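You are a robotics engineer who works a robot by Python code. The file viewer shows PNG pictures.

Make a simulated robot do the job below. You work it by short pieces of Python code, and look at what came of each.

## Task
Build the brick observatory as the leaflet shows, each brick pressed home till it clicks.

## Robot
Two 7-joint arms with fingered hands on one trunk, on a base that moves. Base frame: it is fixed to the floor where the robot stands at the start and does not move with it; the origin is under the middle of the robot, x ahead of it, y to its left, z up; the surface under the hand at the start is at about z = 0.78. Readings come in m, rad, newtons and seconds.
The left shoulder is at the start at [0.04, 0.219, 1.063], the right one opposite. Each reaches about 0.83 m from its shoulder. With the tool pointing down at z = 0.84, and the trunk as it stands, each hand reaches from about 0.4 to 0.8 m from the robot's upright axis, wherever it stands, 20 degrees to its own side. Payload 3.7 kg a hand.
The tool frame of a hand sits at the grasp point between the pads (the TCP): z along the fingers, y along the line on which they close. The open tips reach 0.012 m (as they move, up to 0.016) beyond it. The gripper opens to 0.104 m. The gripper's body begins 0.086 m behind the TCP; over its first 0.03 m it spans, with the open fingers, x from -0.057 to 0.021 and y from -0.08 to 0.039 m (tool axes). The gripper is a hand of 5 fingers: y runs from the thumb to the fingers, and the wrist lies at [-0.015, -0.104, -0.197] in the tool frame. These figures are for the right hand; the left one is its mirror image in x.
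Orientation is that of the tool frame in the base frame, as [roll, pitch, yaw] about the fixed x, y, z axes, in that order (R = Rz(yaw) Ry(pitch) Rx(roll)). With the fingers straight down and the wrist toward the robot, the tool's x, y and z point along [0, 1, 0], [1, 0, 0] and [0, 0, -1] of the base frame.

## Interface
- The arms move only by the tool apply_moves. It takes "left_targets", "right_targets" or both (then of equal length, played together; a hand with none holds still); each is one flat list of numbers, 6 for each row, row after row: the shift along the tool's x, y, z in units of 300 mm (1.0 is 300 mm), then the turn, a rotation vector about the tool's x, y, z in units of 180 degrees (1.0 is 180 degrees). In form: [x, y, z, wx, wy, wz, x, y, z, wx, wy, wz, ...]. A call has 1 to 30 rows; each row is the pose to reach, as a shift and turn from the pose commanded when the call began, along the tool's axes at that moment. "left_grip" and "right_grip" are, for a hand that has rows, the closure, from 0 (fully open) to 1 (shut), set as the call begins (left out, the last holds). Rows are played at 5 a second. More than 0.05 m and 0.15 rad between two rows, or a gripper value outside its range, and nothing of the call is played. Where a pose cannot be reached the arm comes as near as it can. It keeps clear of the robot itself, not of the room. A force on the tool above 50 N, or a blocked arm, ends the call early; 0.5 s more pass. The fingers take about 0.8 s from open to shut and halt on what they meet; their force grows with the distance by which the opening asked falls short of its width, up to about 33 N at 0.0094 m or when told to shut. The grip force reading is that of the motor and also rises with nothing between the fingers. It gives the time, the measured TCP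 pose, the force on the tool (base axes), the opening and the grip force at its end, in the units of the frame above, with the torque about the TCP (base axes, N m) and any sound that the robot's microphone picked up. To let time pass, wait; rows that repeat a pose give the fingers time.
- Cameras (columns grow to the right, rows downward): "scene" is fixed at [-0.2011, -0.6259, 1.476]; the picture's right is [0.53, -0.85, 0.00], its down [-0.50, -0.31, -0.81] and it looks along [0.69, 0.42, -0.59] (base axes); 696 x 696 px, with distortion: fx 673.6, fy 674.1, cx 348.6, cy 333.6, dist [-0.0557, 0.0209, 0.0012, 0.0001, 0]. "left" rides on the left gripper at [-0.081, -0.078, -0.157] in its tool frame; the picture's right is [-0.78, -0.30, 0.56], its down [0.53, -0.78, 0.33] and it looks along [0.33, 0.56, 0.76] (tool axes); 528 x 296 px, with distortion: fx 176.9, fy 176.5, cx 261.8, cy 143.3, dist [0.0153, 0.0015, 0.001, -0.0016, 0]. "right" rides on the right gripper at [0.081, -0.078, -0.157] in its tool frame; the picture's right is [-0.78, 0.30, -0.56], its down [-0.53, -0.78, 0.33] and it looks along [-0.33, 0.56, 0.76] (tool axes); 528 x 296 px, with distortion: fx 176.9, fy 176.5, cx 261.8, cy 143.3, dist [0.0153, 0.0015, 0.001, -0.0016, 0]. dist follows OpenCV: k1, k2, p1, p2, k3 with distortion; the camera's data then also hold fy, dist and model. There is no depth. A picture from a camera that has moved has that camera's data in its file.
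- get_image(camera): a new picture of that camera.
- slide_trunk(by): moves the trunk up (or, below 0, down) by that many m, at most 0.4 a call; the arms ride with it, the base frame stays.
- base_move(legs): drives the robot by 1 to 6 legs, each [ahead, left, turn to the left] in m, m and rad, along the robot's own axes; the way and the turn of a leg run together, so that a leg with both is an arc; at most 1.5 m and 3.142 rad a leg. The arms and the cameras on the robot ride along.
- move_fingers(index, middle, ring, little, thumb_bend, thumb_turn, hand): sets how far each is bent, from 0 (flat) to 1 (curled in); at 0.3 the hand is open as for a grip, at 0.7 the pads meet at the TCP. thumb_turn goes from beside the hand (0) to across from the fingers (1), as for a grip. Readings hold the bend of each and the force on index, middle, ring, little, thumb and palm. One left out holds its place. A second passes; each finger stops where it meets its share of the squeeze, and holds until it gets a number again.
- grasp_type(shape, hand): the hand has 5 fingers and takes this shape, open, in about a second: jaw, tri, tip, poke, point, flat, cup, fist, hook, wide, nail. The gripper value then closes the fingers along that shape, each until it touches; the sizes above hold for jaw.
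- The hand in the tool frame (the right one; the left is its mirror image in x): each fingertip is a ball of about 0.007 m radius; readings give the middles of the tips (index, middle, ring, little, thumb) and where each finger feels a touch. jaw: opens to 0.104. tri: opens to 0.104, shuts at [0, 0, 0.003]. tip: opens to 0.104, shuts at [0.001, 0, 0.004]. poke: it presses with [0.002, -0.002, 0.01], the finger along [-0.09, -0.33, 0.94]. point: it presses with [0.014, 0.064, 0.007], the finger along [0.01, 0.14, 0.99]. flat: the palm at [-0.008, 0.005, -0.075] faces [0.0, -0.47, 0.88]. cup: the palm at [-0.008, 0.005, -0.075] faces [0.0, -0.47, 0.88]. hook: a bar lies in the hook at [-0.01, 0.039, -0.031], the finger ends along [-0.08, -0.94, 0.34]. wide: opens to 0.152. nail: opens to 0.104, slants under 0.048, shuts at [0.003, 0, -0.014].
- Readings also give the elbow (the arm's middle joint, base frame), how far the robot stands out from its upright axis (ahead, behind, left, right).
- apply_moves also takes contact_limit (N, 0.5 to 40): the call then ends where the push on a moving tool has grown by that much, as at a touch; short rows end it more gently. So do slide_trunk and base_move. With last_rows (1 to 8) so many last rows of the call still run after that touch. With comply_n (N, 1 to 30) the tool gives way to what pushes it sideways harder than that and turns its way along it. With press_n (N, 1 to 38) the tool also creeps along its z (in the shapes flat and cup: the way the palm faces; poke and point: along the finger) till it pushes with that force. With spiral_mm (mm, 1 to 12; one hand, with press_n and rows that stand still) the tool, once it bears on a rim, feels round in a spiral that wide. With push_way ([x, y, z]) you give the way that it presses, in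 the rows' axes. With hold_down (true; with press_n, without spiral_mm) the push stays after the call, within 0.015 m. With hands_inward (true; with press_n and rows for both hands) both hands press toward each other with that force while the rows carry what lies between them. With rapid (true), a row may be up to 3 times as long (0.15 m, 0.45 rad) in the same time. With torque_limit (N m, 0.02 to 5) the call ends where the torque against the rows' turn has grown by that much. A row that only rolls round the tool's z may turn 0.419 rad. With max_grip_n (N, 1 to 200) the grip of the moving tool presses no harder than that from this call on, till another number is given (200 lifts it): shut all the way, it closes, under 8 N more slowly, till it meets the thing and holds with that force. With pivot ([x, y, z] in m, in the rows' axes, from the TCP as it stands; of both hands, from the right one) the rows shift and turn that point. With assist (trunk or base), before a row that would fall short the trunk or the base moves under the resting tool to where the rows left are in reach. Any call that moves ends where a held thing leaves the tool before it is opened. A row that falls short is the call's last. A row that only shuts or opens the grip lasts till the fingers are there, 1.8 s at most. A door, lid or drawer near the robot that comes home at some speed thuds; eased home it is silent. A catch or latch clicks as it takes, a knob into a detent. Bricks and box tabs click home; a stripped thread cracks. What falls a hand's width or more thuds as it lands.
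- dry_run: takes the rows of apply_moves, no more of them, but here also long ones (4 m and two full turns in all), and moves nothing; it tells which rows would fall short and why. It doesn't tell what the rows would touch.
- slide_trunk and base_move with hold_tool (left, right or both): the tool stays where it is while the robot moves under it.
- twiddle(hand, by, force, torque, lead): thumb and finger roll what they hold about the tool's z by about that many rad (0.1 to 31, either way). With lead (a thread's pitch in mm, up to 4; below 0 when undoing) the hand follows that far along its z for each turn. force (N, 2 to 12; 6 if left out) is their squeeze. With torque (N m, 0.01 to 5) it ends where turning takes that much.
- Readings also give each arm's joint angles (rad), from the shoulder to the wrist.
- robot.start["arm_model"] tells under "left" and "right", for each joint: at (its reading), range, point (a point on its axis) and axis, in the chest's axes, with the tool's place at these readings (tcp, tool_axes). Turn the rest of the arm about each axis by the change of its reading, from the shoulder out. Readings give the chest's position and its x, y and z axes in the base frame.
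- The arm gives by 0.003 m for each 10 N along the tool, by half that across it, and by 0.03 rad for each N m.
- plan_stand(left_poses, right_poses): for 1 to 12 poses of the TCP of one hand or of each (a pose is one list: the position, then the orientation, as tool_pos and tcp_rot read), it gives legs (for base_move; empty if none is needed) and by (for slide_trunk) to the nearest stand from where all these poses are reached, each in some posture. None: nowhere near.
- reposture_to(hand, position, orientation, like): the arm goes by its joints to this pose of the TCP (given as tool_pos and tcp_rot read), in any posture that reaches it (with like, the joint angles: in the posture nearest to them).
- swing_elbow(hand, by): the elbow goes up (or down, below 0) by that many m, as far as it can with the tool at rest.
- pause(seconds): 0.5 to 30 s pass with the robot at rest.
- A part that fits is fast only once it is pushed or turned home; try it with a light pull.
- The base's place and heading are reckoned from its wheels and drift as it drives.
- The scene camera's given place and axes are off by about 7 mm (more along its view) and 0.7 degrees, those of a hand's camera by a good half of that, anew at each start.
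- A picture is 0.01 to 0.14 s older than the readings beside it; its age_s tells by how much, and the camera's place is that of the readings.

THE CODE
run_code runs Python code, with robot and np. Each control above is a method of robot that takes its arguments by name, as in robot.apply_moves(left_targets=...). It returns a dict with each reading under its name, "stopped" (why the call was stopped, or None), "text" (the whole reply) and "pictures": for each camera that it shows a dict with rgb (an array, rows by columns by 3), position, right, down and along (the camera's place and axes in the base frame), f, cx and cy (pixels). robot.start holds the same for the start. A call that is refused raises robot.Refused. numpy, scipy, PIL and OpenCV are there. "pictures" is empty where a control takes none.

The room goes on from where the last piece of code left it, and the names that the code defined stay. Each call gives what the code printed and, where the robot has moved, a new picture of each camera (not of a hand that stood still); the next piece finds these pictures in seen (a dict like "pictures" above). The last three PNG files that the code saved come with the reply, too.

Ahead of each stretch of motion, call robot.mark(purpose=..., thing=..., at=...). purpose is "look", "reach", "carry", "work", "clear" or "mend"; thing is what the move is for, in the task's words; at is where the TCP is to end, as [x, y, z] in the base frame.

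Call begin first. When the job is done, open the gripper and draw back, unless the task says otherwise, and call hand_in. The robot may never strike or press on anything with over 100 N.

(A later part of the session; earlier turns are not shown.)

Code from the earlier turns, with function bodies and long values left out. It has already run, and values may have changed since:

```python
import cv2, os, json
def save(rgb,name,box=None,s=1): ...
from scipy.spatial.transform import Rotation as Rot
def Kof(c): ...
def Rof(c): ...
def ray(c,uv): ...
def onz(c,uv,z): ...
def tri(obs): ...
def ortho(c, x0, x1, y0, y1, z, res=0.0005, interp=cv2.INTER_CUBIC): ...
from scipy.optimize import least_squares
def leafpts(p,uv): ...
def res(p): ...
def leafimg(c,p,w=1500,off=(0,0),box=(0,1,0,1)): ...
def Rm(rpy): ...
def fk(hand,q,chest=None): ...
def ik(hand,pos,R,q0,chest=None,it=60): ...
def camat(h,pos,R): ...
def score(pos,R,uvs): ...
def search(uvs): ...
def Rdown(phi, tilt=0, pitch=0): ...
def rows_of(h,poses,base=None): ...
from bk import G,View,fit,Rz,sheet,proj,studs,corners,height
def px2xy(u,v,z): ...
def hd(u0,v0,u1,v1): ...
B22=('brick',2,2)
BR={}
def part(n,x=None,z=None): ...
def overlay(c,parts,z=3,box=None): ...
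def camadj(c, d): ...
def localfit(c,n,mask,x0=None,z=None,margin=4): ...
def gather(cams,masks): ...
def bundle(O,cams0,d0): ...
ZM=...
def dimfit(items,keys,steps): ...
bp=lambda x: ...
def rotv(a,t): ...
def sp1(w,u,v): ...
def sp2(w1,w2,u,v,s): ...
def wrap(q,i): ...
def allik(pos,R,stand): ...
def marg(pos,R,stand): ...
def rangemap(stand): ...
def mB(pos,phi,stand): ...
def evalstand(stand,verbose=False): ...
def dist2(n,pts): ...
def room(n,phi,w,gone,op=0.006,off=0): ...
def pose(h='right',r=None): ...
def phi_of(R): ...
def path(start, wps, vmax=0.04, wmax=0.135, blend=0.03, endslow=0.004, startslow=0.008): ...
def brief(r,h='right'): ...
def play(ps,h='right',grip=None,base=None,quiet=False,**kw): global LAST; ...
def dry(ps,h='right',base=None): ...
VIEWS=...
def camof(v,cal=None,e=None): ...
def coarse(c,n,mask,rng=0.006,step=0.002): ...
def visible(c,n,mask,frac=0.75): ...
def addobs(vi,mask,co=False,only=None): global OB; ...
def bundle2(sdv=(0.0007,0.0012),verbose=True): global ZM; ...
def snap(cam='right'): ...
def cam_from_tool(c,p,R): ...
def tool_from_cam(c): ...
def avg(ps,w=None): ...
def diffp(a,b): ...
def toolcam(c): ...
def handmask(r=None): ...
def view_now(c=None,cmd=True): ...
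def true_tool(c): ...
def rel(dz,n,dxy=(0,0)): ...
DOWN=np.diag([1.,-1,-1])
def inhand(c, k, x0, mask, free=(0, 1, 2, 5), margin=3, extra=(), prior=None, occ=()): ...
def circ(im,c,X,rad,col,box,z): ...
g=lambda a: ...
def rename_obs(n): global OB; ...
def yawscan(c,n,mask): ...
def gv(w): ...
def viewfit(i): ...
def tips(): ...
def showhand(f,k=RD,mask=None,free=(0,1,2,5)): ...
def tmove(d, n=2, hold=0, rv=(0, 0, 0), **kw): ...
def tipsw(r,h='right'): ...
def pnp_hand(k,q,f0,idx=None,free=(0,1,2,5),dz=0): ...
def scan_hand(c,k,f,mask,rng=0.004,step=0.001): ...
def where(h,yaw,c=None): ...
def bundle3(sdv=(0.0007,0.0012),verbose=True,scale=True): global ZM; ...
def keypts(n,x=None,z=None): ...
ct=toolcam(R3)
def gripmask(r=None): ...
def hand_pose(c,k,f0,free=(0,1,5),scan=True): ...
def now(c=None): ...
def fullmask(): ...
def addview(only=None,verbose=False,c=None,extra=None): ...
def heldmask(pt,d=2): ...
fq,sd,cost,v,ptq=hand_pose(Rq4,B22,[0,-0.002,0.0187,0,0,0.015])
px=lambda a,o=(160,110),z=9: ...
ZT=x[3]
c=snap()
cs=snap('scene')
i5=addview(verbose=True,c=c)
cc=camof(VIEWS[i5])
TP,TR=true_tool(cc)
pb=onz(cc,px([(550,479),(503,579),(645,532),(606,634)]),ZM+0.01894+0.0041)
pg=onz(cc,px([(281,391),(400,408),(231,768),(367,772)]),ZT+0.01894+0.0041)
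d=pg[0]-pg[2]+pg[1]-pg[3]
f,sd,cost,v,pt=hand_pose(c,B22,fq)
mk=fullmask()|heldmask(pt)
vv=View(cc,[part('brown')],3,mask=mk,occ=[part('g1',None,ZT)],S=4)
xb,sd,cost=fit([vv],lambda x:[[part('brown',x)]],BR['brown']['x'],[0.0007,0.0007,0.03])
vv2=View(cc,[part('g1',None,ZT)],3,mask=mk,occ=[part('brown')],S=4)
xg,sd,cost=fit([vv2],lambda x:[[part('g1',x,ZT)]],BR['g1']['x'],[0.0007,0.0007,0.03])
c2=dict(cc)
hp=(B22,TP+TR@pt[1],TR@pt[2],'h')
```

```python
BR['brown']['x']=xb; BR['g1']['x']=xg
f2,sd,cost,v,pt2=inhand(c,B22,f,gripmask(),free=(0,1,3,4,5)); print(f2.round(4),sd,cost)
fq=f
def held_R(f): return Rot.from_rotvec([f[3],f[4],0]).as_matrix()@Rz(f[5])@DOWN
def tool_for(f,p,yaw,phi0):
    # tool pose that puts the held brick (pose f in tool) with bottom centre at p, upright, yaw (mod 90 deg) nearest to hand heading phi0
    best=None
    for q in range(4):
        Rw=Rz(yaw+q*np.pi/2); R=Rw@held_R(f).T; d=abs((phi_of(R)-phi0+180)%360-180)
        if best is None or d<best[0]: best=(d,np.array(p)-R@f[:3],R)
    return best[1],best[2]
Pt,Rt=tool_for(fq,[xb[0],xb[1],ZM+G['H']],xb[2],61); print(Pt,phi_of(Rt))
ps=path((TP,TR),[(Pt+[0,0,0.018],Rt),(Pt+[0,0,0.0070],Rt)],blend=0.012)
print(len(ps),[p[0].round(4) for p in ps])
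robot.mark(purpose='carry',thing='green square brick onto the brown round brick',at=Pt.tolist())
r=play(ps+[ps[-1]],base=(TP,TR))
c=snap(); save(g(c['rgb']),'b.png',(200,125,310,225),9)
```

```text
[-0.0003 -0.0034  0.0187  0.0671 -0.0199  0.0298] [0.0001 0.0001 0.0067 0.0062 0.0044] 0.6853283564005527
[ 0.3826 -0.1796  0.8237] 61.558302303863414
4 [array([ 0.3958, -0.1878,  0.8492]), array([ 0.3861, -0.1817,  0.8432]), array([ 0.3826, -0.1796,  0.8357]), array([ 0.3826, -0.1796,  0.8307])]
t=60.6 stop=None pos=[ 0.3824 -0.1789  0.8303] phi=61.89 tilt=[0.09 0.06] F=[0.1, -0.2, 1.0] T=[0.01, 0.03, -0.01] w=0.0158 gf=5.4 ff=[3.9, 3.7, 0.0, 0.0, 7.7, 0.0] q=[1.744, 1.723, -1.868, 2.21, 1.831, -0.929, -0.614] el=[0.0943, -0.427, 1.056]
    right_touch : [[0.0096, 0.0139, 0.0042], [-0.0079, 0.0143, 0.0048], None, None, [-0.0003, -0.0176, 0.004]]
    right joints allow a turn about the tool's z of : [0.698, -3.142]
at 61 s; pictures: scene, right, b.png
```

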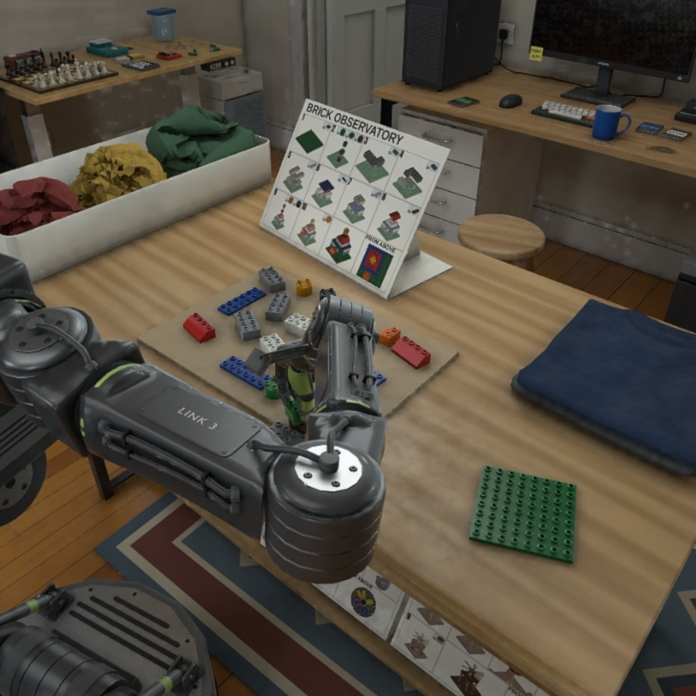

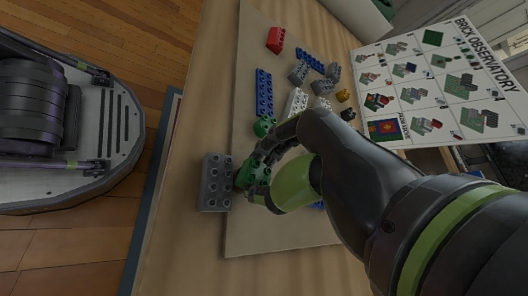

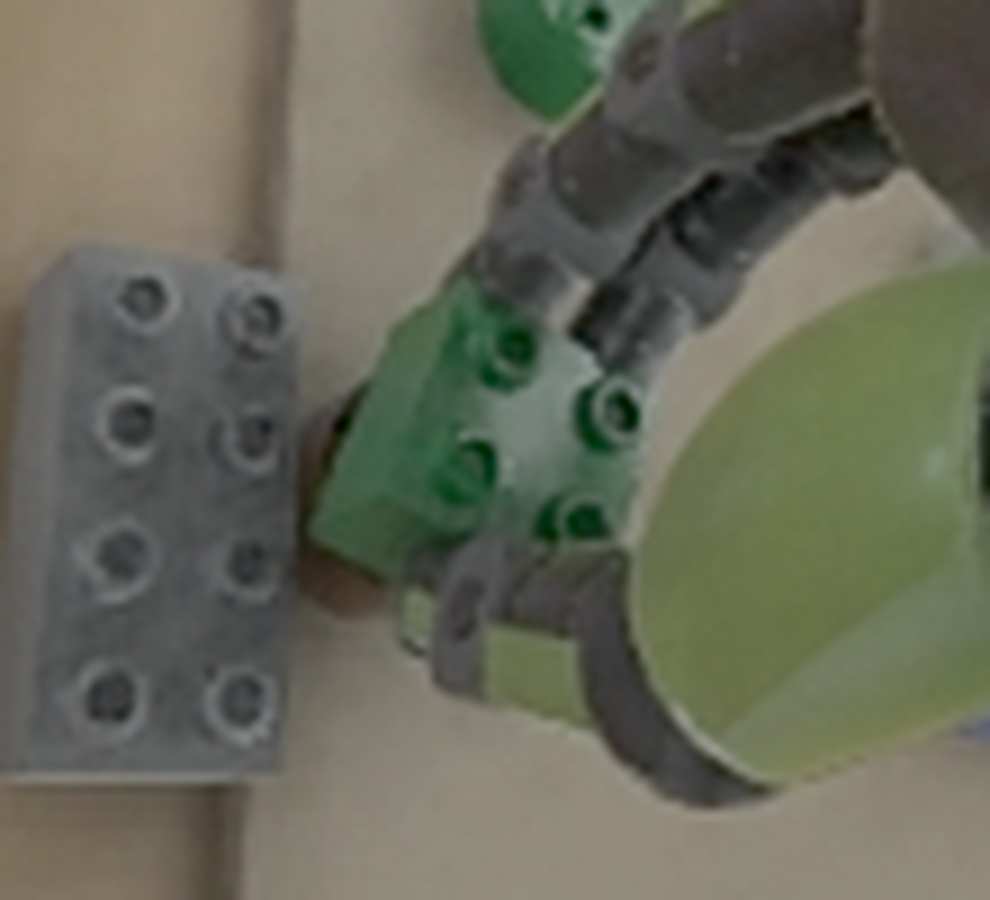

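```python
f,sd,cost,v,pt=hand_pose(c,B22,fq); print('held',f.round(4),sd,cost)
i6=addview(verbose=True,c=c,extra=heldmask(pt))
cc=camof(VIEWS[i6]); TP,TR=true_tool(cc); print('true tool',TP,phi_of(TR))
mk=fullmask()|heldmask(pt)
vv2=View(cc,[part('g1',None,ZT)],3,mask=mk,occ=[part('brown')],S=4)
xg2,sd,cost=fit([vv2],lambda x:[[part('g1',x,ZT)]],BR['g1']['x'],[0.0007,0.0007,0.03]); print(xg2-xg,sd,cost)
hb=TP+TR@pt[1]; Rw=TR@pt[2]; print('held bottom',hb,'rel to brown',(hb[:2]-xb[:2])*1000,'yaw',np.degrees(np.arctan2(Rw[1,0],Rw[0,0]))%90, np.degrees(xb[2]))
```

```text
held [ 0.0001 -0.0021  0.0187  0.      0.      0.011 ] [0.0001 0.0001 0.0054] 0.6605477168993427
[('g2', [-0.4, -0.4, -0.0]), ('g3', [-0.1, -0.4, -0.1]), ('g4', [-0.6, -0.1, 0.1]), ('p2', [0.1, 0.2, -0.2]), ('p3', [-0.0, 0.0, 0.2]), ('ground', [0.3, -0.0, -3.4]), ('black', [-0.3, -0.1, 0.4]), ('gold', [-1.0, 0.1, 1.0]), ('r2', [0.1, 0.3, -0.3])] [-0.4  0.1 -0.6 -0.   1.4  0.1]
true tool [ 0.3818 -0.1798  0.8305] 61.732423183596985
[-0.0005  0.0004  0.007 ] [0.0001 0.     0.002 ] 0.2574435511647414
held bottom [ 0.3808 -0.1816  0.8118] rel to brown [-0.8383 -0.0237] yaw 61.103549227192445 60.91109175609319
at 61 s; pictures: none, as the robot has not moved
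```

```python
robot.mark(purpose='work',thing='press the green square brick onto the brown round brick',at=Pt.tolist())
d=TR.T@np.array([0.0005,0.0002,-0.0015])
r=tmove(d,n=1,hold=6,press_n=10)
print(r['text'])
c=snap(); save(g(c['rgb']),'b.png',(200,125,310,225),9)
```

```text
t=62.3 stop=None pos=[ 0.3836 -0.1781  0.8212] phi=61.89 tilt=[-0.03 -0.06] F=[1.3, 0.7, 4.6] T=[-0.07, 0.06, 0.03] w=0.016 gf=6.4 ff=[3.2, 3.4, 0.1, 0.0, 6.6, 0.1] q=[1.723, 1.714, -1.885, 2.203, 1.82, -0.892, -0.628] el=[0.0954, -0.4257, 1.0543]
    left_mean force : [0.15, -0.01, 0.08]
    right_mean force : [0.93, 1.39, 5.68]
    right_touch : [[0.0087, 0.0142, 0.0043], [-0.0075, 0.0145, 0.0072], None, None, [0.0001, -0.0175, 0.0039]]
    right joints allow a turn about the tool's z of : [0.873, -3.142]
time: 62.3
left_tool_pos: [0.3663, 0.5034, 1.1]
left_tcp_rot: [-3.14, 0.002, 2.28]
left_wrist_force: [0.3, 0.3, 0.5]
left_mean force: [0.15, -0.01, 0.08]
left_torque: [-0.02, 0.02, -0.03]
left_grip_width: 0.1037
left_grip_force: 0.0
left_shape: jaw
left_bend: [0.3, 0.3, 0.3, 0.3, 0.3, 0.97]
left_finger forces: [0.0, 0.0, 0.0, 0.0, 0.0, 0.1]
left_fingertips: [[-0.0052, 0.0578, 0.003], [0.0111, 0.0587, 0.0044], [0.0284, 0.0601, 0.0001], [0.0432, 0.057, -0.0186], [0.0002, -0.0597, 0.0022]]
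left_joint angles: [2.344, 1.244, -1.583, 2.058, 1.47, -1.958, 1.264]
left_elbow: [0.1017, 0.6284, 1.1508]
right_tool_pos: [0.3836, -0.1781, 0.8212]
right_tcp_rot: [3.141, 0.001, 2.651]
right_wrist_force: [1.3, 0.7, 4.6]
right_mean force: [0.93, 1.39, 5.68]
right_torque: [-0.07, 0.06, 0.03]
right_grip_width: 0.016
right_grip_force: 6.4
right_shape: tri
right_bend: [0.62, 0.62, 1.0, 1.0, 0.63, 1.0]
right_finger forces: [3.2, 3.4, 0.1, 0.0, 6.6, 0.1]
right_fingertips: [[0.009, 0.0166, 0.0045], [-0.0088, 0.0171, 0.0045], [-0.025, -0.0036, -0.0652], [-0.0377, -0.0052, -0.0712], [-0.0004, -0.0201, 0.0039]]
right_touch: [[0.0087, 0.0142, 0.0043], [-0.0075, 0.0145, 0.0072], -, -, [0.0001, -0.0175, 0.0039]]
right_joint angles: [1.723, 1.714, -1.885, 2.203, 1.82, -0.892, -0.628]
right_elbow: [0.0954, -0.4257, 1.0543]
right joints allow a turn about the tool's z of: [0.873, -3.142]
trunk travel left (down, up): [-0.303, 0.169]
robot x, y, heading: [0.028, 0.1071, 0.103]
stands out: [0.44, 0.398, 0.58, 0.601]
chest position: [0.0273, 0.1068, 1.0642]
chest axes: [[0.9949, 0.1004, 0.0004], [-0.1004, 0.9949, -0.0006], [-0.0005, 0.0005, 1.0]]
at 63 s; pictures: scene, right, b.png
```

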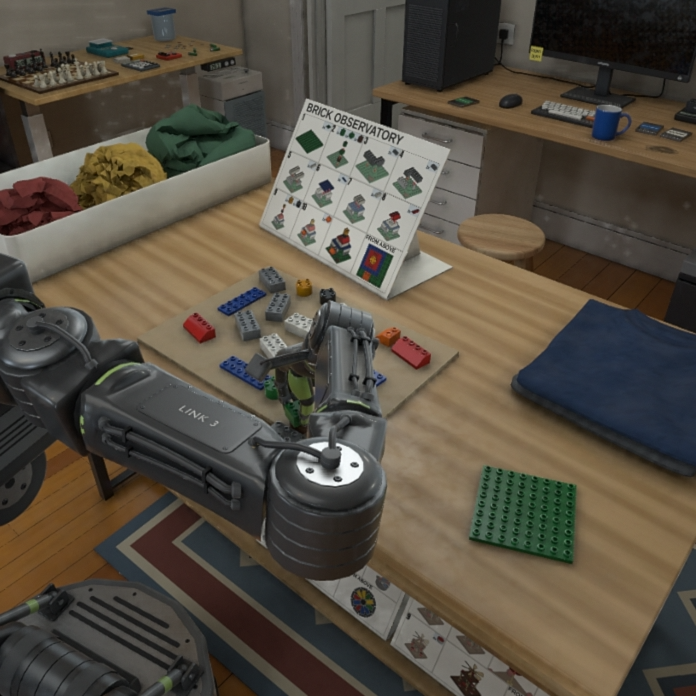

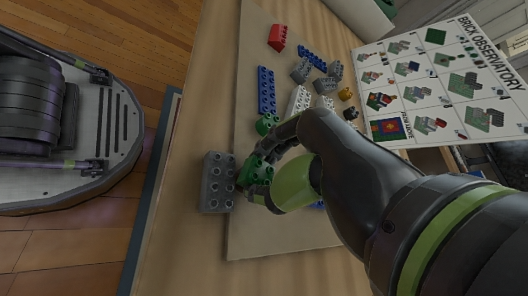

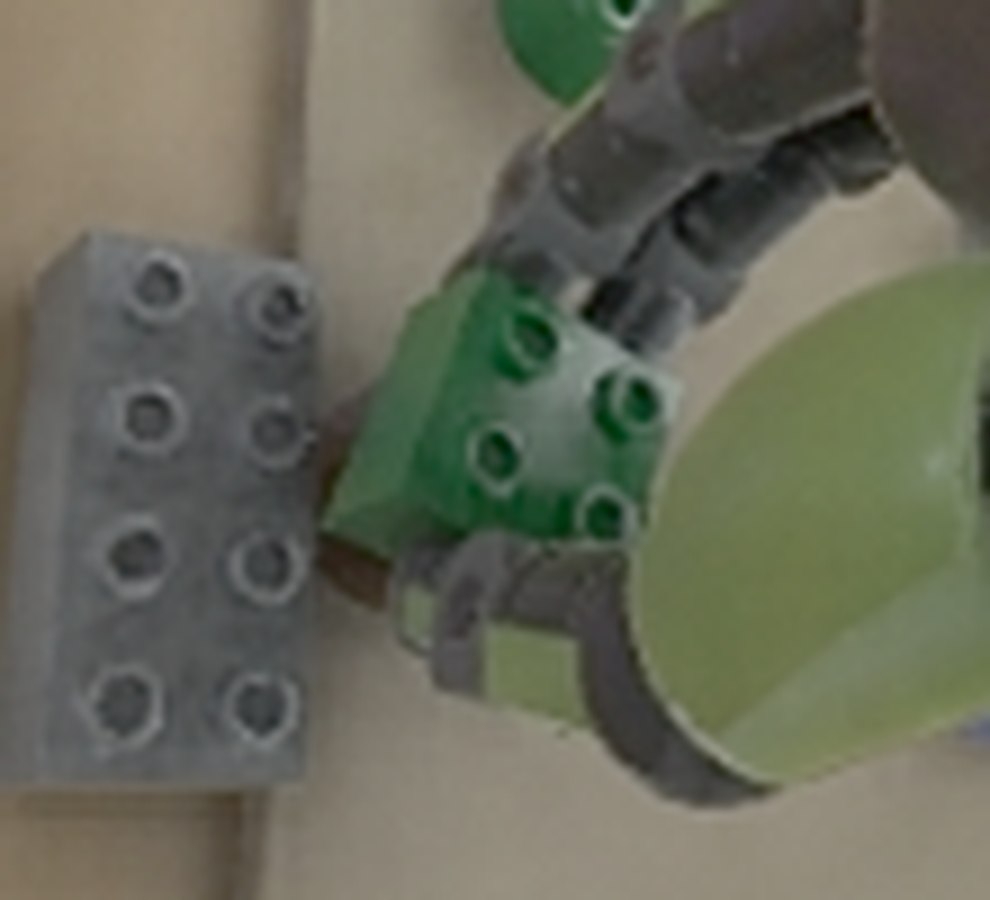

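```python
res=[]
for zz in [0.0115,0.0125,0.0135,0.0145,0.0155,0.0165]:
    f0=fq.copy(); f0[2]=zz
    f,sd,cost,v,pt=hand_pose(c,B22,f0); res.append((cost,f,pt)); print(zz,f.round(4),round(cost,3))
cost,f,pt=min(res,key=lambda t:t[0])
f,sd,cost,v,pt=inhand(c,B22,f,gripmask(),free=(0,1,2,5)); print(f.round(4),sd,cost)
f2,sd,cost,v,pt2=inhand(c,B22,f,gripmask(),free=(0,1,2,3,4,5)); print(f2.round(4),sd,cost)
i7=addview(verbose=True,c=c,extra=heldmask(pt))
cc=camof(VIEWS[i7]); TP,TR=true_tool(cc); print('true tool',TP,phi_of(TR))
mk=fullmask()|heldmask(pt)
vv2=View(cc,[part('g1',None,ZT)],3,mask=mk,occ=[part('brown')],S=4)
xg2,sd,cost=fit([vv2],lambda x:[[part('g1',x,ZT)]],BR['g1']['x'],[0.0007,0.0007,0.03]); print(xg2-xg,sd,cost)
hb=TP+TR@pt[1]; Rw=TR@pt[2]; print('held bottom',hb,'rel to brown',(hb[:2]-xb[:2])*1000,(hb[2]-ZM-G['H'])*1000,'yaw',np.degrees(np.arctan2(Rw[1,0],Rw[0,0]))%90, np.degrees(xb[2]))
c2=dict(cc); c2['rgb']=g(c['rgb'])
save(overlay(c2,[part('brown',xb),part('g1',xg,ZT),(B22,hb,Rw,'h')],9,(200,135,300,215)),'a.png')
```

```text
0.0115 [ 0.0017 -0.0037  0.0115  0.      0.     -0.0074] 0.594
0.0125 [ 0.0011 -0.0031  0.0125  0.      0.     -0.0083] 0.591
0.0135 [ 0.0007 -0.0026  0.0135  0.      0.     -0.0055] 0.587
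0.0145 [ 0.0002 -0.0021  0.0145  0.      0.     -0.0081] 0.583
0.0155 [-0.0003 -0.0015  0.0155  0.      0.     -0.0092] 0.588
0.0165 [-0.0008 -0.0009  0.0165  0.      0.     -0.0133] 0.586
[ 0.0004 -0.0023  0.0141  0.      0.     -0.0082] [0.0002 0.0002 0.0004 0.0051] 0.584320355333321
[ 0.0007 -0.003   0.0131  0.015  -0.005  -0.0047] [0.0003 0.0003 0.0004 0.0078 0.0095 0.0058] 0.5860464652238948
[('g2', [-0.5, -0.4, 0.4]), ('g3', [-0.3, -0.2, 0.6]), ('g4', [0.3, 0.3, -0.3]), ('p2', [0.0, 0.0, -0.1]), ('p3', [-0.1, -0.1, -0.2]), ('ground', [0.2, 0.3, 0.9]), ('black', [0.0, -0.3, 0.9]), ('gold', [-0.9, -0.1, 2.1]), ('r2', [0.0, 0.1, 0.0])] [-0.1  0.9 -0.7  0.2  1.6  0. ]
true tool [ 0.3832 -0.1789  0.8219] 61.77420333848771
[-0.0005  0.     -0.005 ] [0.0001 0.     0.0018] 0.24305054113588806
held bottom [ 0.3819 -0.1807  0.8078] rel to brown [0.2541 0.8833] 2.8835811073882818 yaw 62.24276323146893 60.91109175609319
at 63 s; pictures: a.png
```

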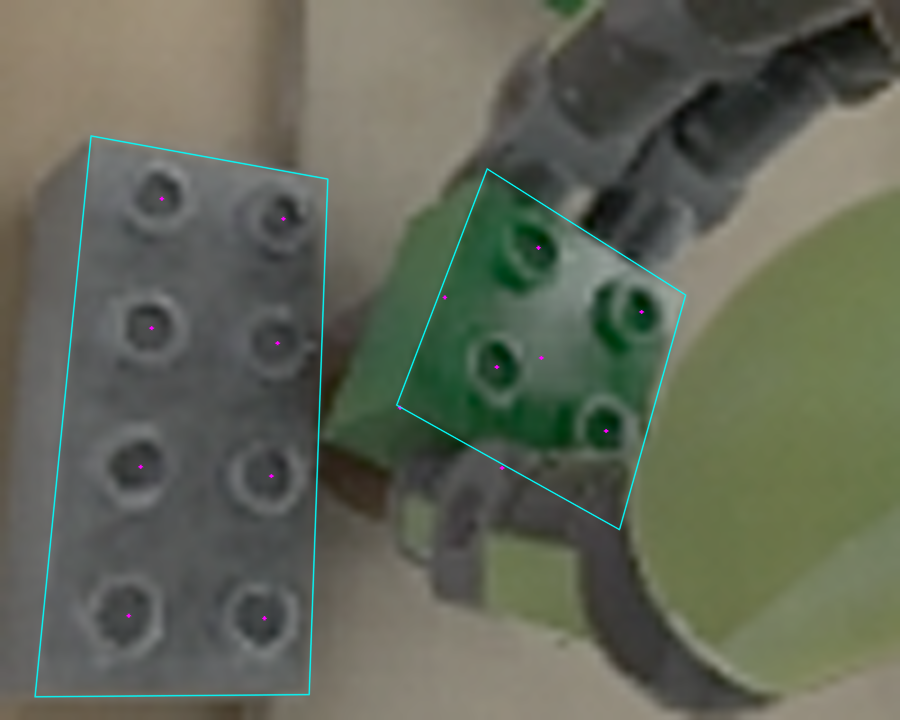

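```python
r=tmove([0,0,0],n=1,hold=7,press_n=18,max_grip_n=26,grip=1.0)
print([l for l in r['text'].split('\n') if not l.startswith('left')][:12]); print([k for k in r if 'sound' in k])
c=snap(); save(g(c['rgb']),'b.png',(200,125,310,225),9)
```

```text
t=67.4 stop=None pos=[ 0.3839 -0.18    0.8065] phi=61.61 tilt=[-0.26 -0.11] F=[3.2, -1.0, 6.3] T=[0.08, 0.0, -0.06] w=0.0126 gf=26.5 ff=[17.6, 11.5, 0.0, 0.1, 20.4, 0.0] q=[1.691, 1.705, -1.915, 2.189, 1.805, -0.841, -0.649] el=[0.0985, -0.4248, 1.0601]
    left_mean force : [0.1, 0.07, 0.24]
    right_mean force : [0.92, 0.29, 8.59]
    right_touch : [[0.0105, 0.0187, 0.0046], [-0.0077, 0.0027, 0.0039], None, None, [0.0004, -0.0102, 0.002]]
    right joints allow a turn about the tool's z of : [0.873, -3.142]
    heard : click, pop
['time: 67.4', 'right_tool_pos: [0.3839, -0.18, 0.8065]', 'right_tcp_rot: [3.137, 0.002, 2.646]', 'right_wrist_force: [3.2, -1.0, 6.3]', 'right_mean force: [0.92, 0.29, 8.59]', 'right_torque: [0.08, 0.0, -0.06]', 'right_grip_width: 0.0126', 'right_grip_force: 26.5', 'right_shape: tri', 'right_bend: [0.59, 0.72, 1.0, 1.0, 0.65, 1.0]', 'right_finger forces: [17.6, 11.5, 0.0, 0.1, 20.4, 0.0]', 'right_fingertips: [[0.0111, 0.0193, 0.0058], [-0.0107, 0.0054, -0.0004], [-0.025, -0.0036, -0.0652], [-0.0373, -0.005, -0.071], [-0.0003, -0.0115, 0.0026]]']
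[]
at 67 s; pictures: scene, right, b.png
```

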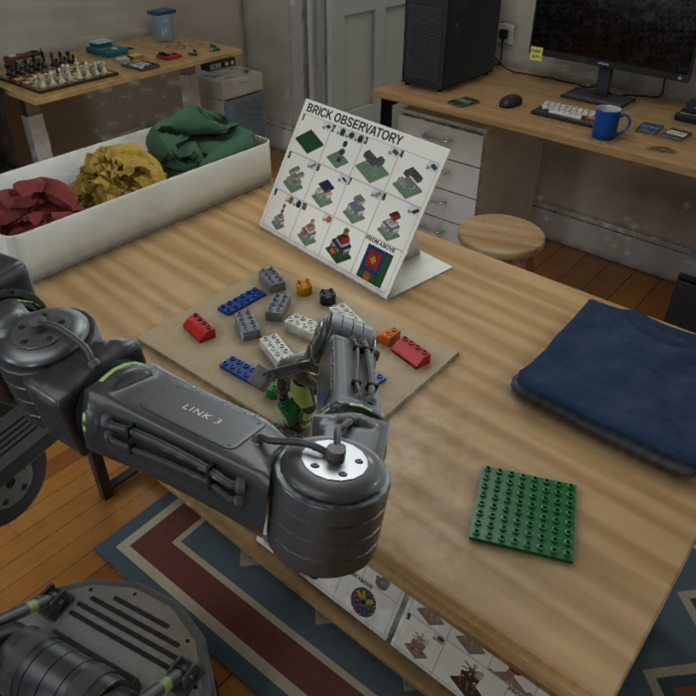

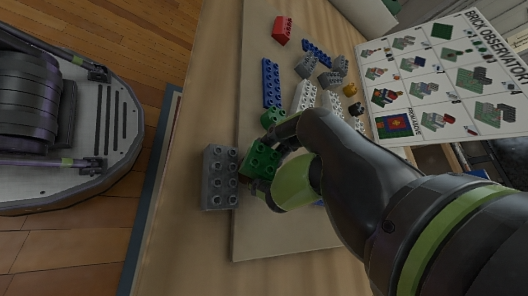

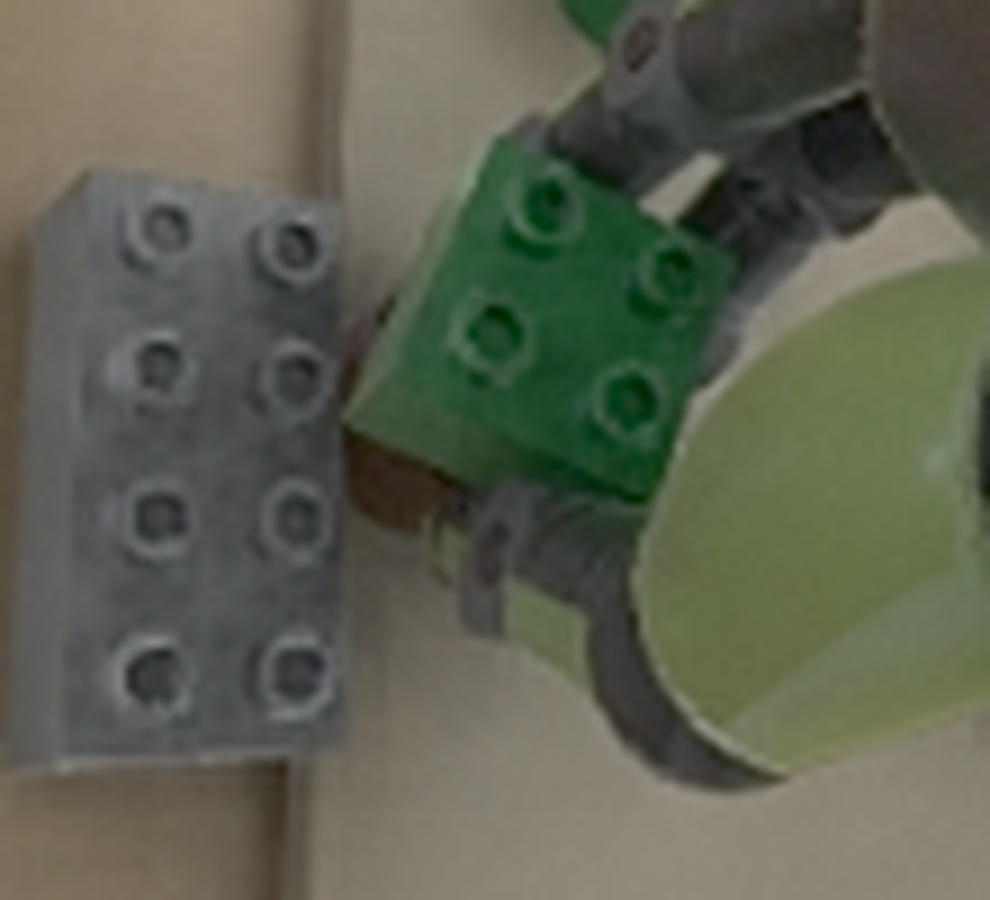

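```python
cs=snap('scene'); save(g(cs['rgb']),'c.png',(245,355,345,455),9)
print(r['text'])
```

```text
time: 67.4
left_tool_pos: [0.3671, 0.5024, 1.1008]
left_tcp_rot: [3.141, 0.0, 2.28]
left_wrist_force: [-0.1, -0.6, 0.6]
left_mean force: [0.1, 0.07, 0.24]
left_torque: [-0.04, 0.02, 0.03]
left_grip_width: 0.1037
left_grip_force: 0.0
left_shape: jaw
left_bend: [0.3, 0.3, 0.3, 0.3, 0.3, 0.97]
left_finger forces: [0.0, 0.0, 0.0, 0.0, 0.0, 0.1]
left_fingertips: [[-0.0052, 0.0578, 0.003], [0.0111, 0.0587, 0.0044], [0.0284, 0.0601, 0.0001], [0.0432, 0.057, -0.0186], [0.0002, -0.0597, 0.0022]]
left_joint angles: [2.344, 1.244, -1.583, 2.056, 1.471, -1.96, 1.264]
left_elbow: [0.1017, 0.6284, 1.1508]
right_tool_pos: [0.3839, -0.18, 0.8065]
right_tcp_rot: [3.137, 0.002, 2.646]
right_wrist_force: [3.2, -1.0, 6.3]
right_mean force: [0.92, 0.29, 8.59]
right_torque: [0.08, 0.0, -0.06]
right_grip_width: 0.0126
right_grip_force: 26.5
right_shape: tri
right_bend: [0.59, 0.72, 1.0, 1.0, 0.65, 1.0]
right_finger forces: [17.6, 11.5, 0.0, 0.1, 20.4, 0.0]
right_fingertips: [[0.0111, 0.0193, 0.0058], [-0.0107, 0.0054, -0.0004], [-0.025, -0.0036, -0.0652], [-0.0373, -0.005, -0.071], [-0.0003, -0.0115, 0.0026]]
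right_touch: [[0.0105, 0.0187, 0.0046], [-0.0077, 0.0027, 0.0039], -, -, [0.0004, -0.0102, 0.002]]
right_joint angles: [1.691, 1.705, -1.915, 2.189, 1.805, -0.841, -0.649]
right_elbow: [0.0985, -0.4248, 1.0601]
right joints allow a turn about the tool's z of: [0.873, -3.142]
trunk travel left (down, up): [-0.303, 0.169]
robot x, y, heading: [0.0281, 0.1071, 0.103]
stands out: [0.44, 0.398, 0.58, 0.602]
chest position: [0.0277, 0.1053, 1.0674]
chest axes: [[0.995, 0.1003, 0.0001], [-0.1003, 0.995, 0.0003], [-0.0001, -0.0003, 1.0]]
heard: click, pop
at 67 s; pictures: c.png
```

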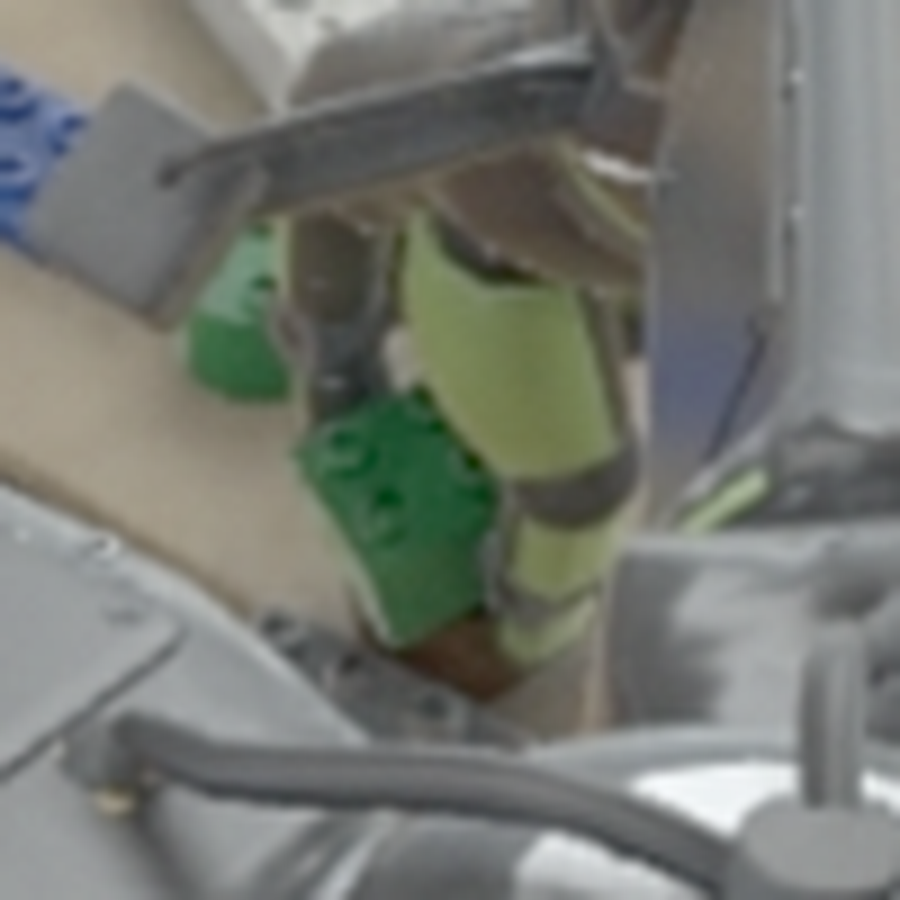

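```python
q=px([(545,208),(668,277),(492,337),(628,403)],(200,125),9)
qc=px([(500,138),(735,258),(408,372),(345,425)],(200,125),9)
hw=G['p']
loc=np.array([[.5*hw,.5*hw,G['H']+G['hs']],[-.5*hw,.5*hw,G['H']+G['hs']],[.5*hw,-.5*hw,G['H']+G['hs']],[-.5*hw,-.5*hw,G['H']+G['hs']],[hw,hw,G['H']],[-hw,hw,G['H']],[hw,-hw,G['H']],[hw,-hw,0]])
loc[:,2]*=-1  # tool-like axes: z down
def pr(x): return proj(ct,loc@Rot.from_rotvec(x[3:]).as_matrix().T+x[:3])
s=least_squares(lambda x:(pr(x)-np.vstack([q,qc])).ravel(),[0,0,0.002,0,0,0],x_scale=[.001]*3+[.03]*3); print(s.x.round(4),s.fun.round(2))
f0=s.x.copy()
f2,sd,cost,v,pt2=inhand(c,B22,f0,gripmask(),free=(0,1,2,3,4,5)); print(f2.round(4),sd,cost)
i8=addview(verbose=True,c=c,extra=heldmask(pt2))
cc=camof(VIEWS[i8]); TP,TR=true_tool(cc); print('true tool',TP,phi_of(TR))
hb=TP+TR@pt2[1]; Rw=TR@pt2[2]; print(hb,(hb[2]-ZM-G['H'])*1000,Rw.round(3))
c2=dict(cc); c2['rgb']=g(c['rgb'])
im=overlay(c2,[part('g1',xg,ZT),(B22,hb,Rw,'h')],9,(200,125,300,215))
th=np.linspace(0,2*np.pi,60)
for zz in (ZM,ZM+G['H']):
    for qq in proj(cc,np.c_[xb[0]+hw*np.cos(th),xb[1]+hw*np.sin(th),zz+0*th]): cv2.circle(im,tuple(((qq-[200,125]+.5)*9).astype(int).tolist()),1,(255,255,0),-1)
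save(im,'a.png')
```

```text
[ 0.006   0.006  -0.0001 -0.0635 -0.1964 -0.0049] [ 0.4   0.49  0.3  -0.15  0.97 -0.34  0.14 -0.54 -0.3   0.02 -0.39  0.32 -1.39  0.56  0.29 -0.36]
[ 0.0061  0.0062 -0.0057 -0.1933 -0.2998 -0.0088] [0.0002 0.0004 0.0004 0.0104 0.0075 0.005 ] 0.2772354635529944
[('g2', [-0.5, 0.1, 0.8]), ('g3', [-0.4, -0.4, 0.3]), ('g4', [0.7, 0.3, 0.4]), ('p2', [0.0, 0.1, -0.1]), ('p3', [0.2, 0.0, -0.2]), ('ground', [0.0, 0.3, -1.4]), ('black', [-0.1, -0.4, 0.4]), ('gold', [-0.4, 0.3, 2.6]), ('r2', [0.5, 0.4, -0.0])] [-0.4  0.9 -0.4  0.2  0.  -1.6]
true tool [ 0.3841 -0.1806  0.8062] 61.6188522263386
[ 0.3817 -0.1722  0.8119] 6.9598892814267606 [[-0.83  -0.433 -0.352]
 [ 0.472 -0.881 -0.029]
 [-0.298 -0.191  0.935]]
at 67 s; pictures: a.png
```

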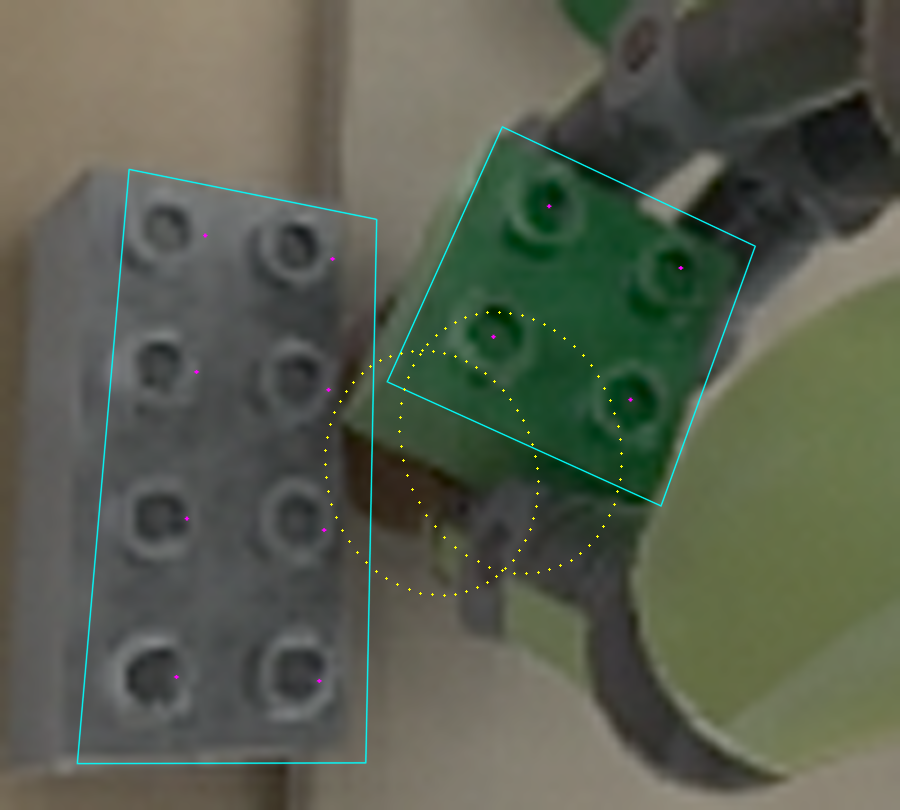

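```python
robot.mark(purpose='mend',thing='green square brick, prised up by a fingertip',at=(TP+TR@[0.001,0.006,-0.001]).tolist())
r=tmove([0.001,0.006,-0.001],n=3,hold=2,grip=gv(0.042),max_grip_n=6)
c=snap(); save(g(c['rgb']),'b.png',(200,125,310,225),9)
cs=snap('scene'); save(g(cs['rgb']),'c.png',(245,355,345,455),9)
```

```text
t=68.9 stop=None pos=[ 0.3846 -0.1742  0.8036] phi=61.83 tilt=[0.03 0.11] F=[-0.4, 0.3, 0.3] T=[-0.01, -0.01, 0.0] w=0.0431 gf=0.1 ff=[0.0, 0.1, 0.1, 0.0, 0.0, 0.0] q=[1.684, 1.686, -1.916, 2.196, 1.787, -0.831, -0.621] el=[0.105, -0.424, 1.0569]
    left_mean force : [-0.37, 0.08, 0.03]
    right_mean force : [0.12, 0.41, 0.08]
    right joints allow a turn about the tool's z of : [0.873, -3.142]
at 69 s; pictures: scene, right, b.png, c.png
```

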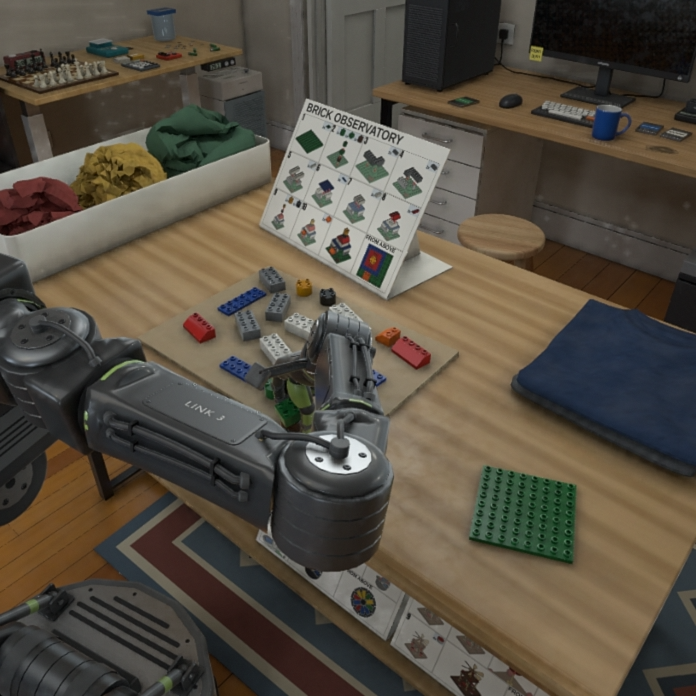

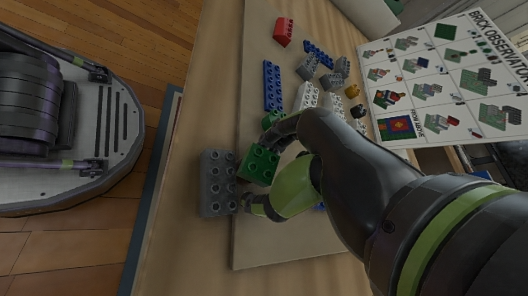

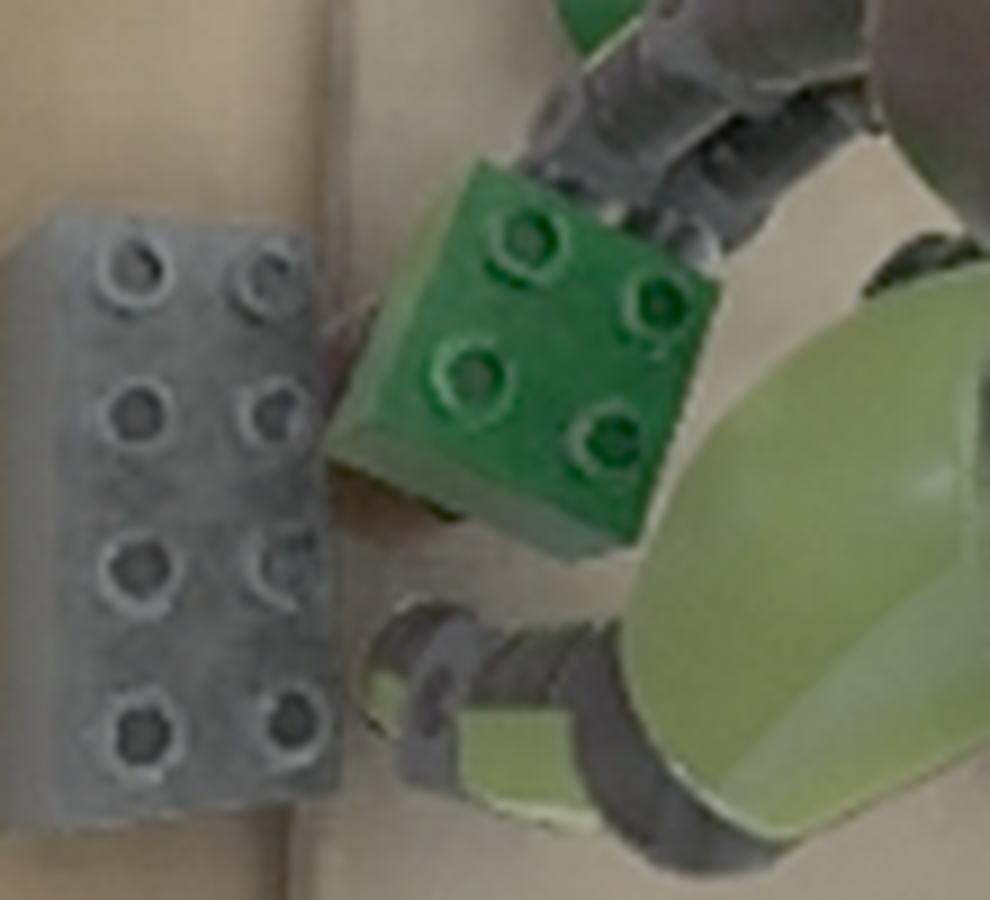

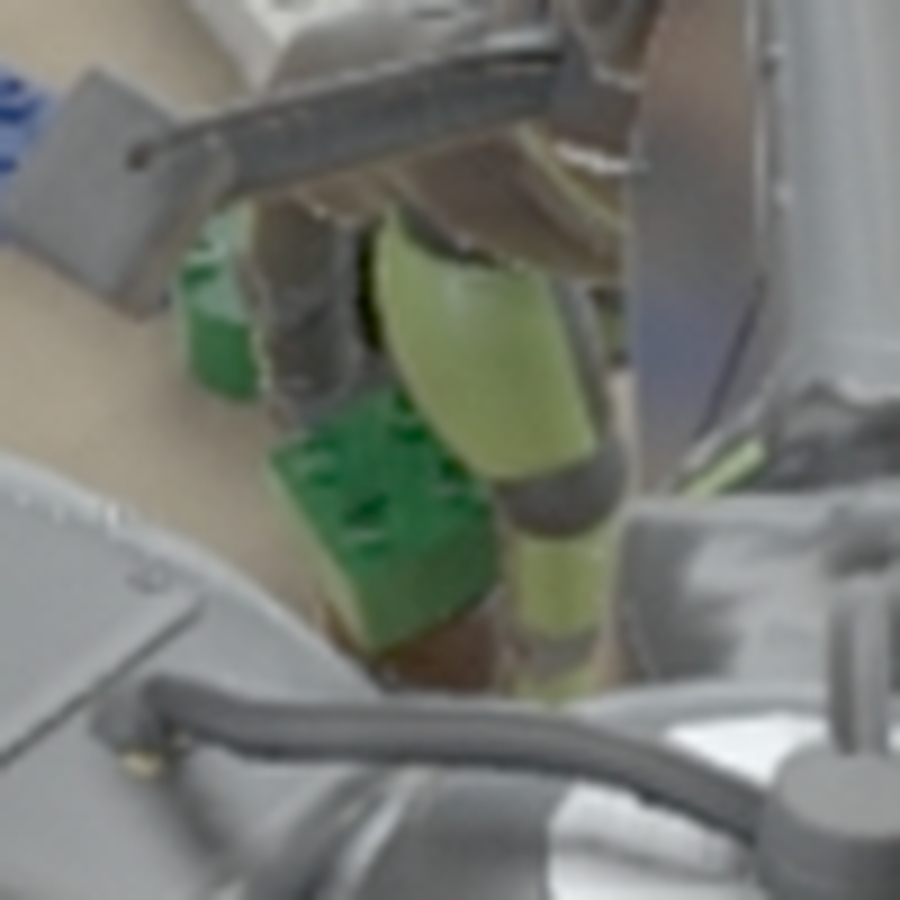

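```python
q=px([(526,240),(658,303),(474,374),(614,440)],(200,125),9)
qc=px([(481,160),(722,285),(378,424),(326,452),(636,540),(572,562)],(200,125),9)
loc=np.array([[.5*hw,.5*hw,G['H']+G['hs']],[-.5*hw,.5*hw,G['H']+G['hs']],[.5*hw,-.5*hw,G['H']+G['hs']],[-.5*hw,-.5*hw,G['H']+G['hs']],[hw,hw,G['H']],[-hw,hw,G['H']],[hw,-hw,G['H']],[hw,-hw,0],[-hw,-hw,G['H']],[-hw,-hw,0]]); loc[:,2]*=-1
s=least_squares(lambda x:(pr(x)-np.vstack([q,qc])).ravel(),[0,0,0.002,0,0,0],x_scale=[.001]*3+[.03]*3); print(s.x.round(4),s.fun.round(2))
f2,sd,cost,v,pt2=inhand(c,B22,s.x,gripmask(),free=(0,1,2,3,4,5)); print(f2.round(4),sd,cost)
i9=addview(verbose=True,c=c,extra=heldmask(pt2))
cc=camof(VIEWS[i9]); TP,TR=true_tool(cc); print('true tool',TP,phi_of(TR))
hb=TP+TR@pt2[1]; Rw=TR@pt2[2]; print(hb,(hb[2]-ZM-G['H'])*1000,Rw.round(3))
mk=fullmask()|heldmask(pt2)
x0=xg+[-0.004,0,0]
vv2=View(cc,[part('g1',x0,ZT)],3,mask=mk,S=4)
xg2,sd,cost=fit([vv2],lambda x:[[part('g1',x,ZT)]],x0,[0.0007,0.0007,0.03]); print(xg2,sd,cost)
c2=dict(cc); c2['rgb']=g(c['rgb'])
def ring(im,cam,ctr,R,zz,o,col=(255,255,0),zm=9):
    for qq in proj(cam,np.c_[hw*np.cos(th),hw*np.sin(th),zz+0*th]@R.T+ctr): cv2.circle(im,tuple(((qq-o+.5)*zm).astype(int).tolist()),1,col,-1)
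im=overlay(c2,[part('g1',xg2,ZT),(B22,hb,Rw,'h')],9,(200,125,300,215))
ring(im,cc,hb,Rw,0,[200,125],(255,0,0)); ring(im,cc,hb,Rw,-G['H'],[200,125],(255,0,0))
save(im,'a.png')
SC=camof(VIEWS[2]); s2=dict(SC); s2['rgb']=g(cs['rgb'])
im=overlay(s2,[part('g1',xg2,ZT),(B22,hb,Rw,'h')],12,(260,385,320,445)); ring(im,SC,hb,Rw,0,[260,385],(255,0,0),12); ring(im,SC,hb,Rw,-G['H'],[260,385],(255,0,0),12); save(im,'c.png')
```

```text
[ 0.008   0.0014 -0.0021 -0.1293 -0.1835 -0.0375] [ 0.45  0.34 -0.12  0.26  0.61  0.1  -0.15 -0.31 -0.36  0.16 -0.08 -0.22 -0.77 -0.38  0.07 -0.09  0.33  0.26  0.02 -0.12]
[ 0.0093  0.0007 -0.0068 -0.2084 -0.216  -0.0325] [0.0002 0.0002 0.0003 0.0082 0.0063 0.004 ] 0.3638400769345012
[('g2', [-0.4, 0.0, 0.6]), ('g3', [-0.0, -0.3, 0.1]), ('g4', [-0.5, -0.7, 0.0]), ('p2', [0.1, 0.1, -0.1]), ('p3', [0.1, 0.1, -0.2]), ('black', [-0.6, -0.4, -0.2]), ('gold', [-0.6, -0.0, -2.7]), ('r2', [0.3, 0.2, -0.1])] [ 0.1  0.  -0.1  0.3  1.1 -1.3]
true tool [ 0.3851 -0.1742  0.8045] 61.77891608079604
[ 0.3772 -0.1691  0.8113] 6.309794475749079 [[-0.864 -0.415 -0.285]
 [ 0.453 -0.888 -0.081]
 [-0.219 -0.199  0.955]]
[ 0.3438 -0.1809  1.553 ] [0.0001 0.0001 0.0022] 0.30582058456387246
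at 69 s; pictures: a.png, c.png
```

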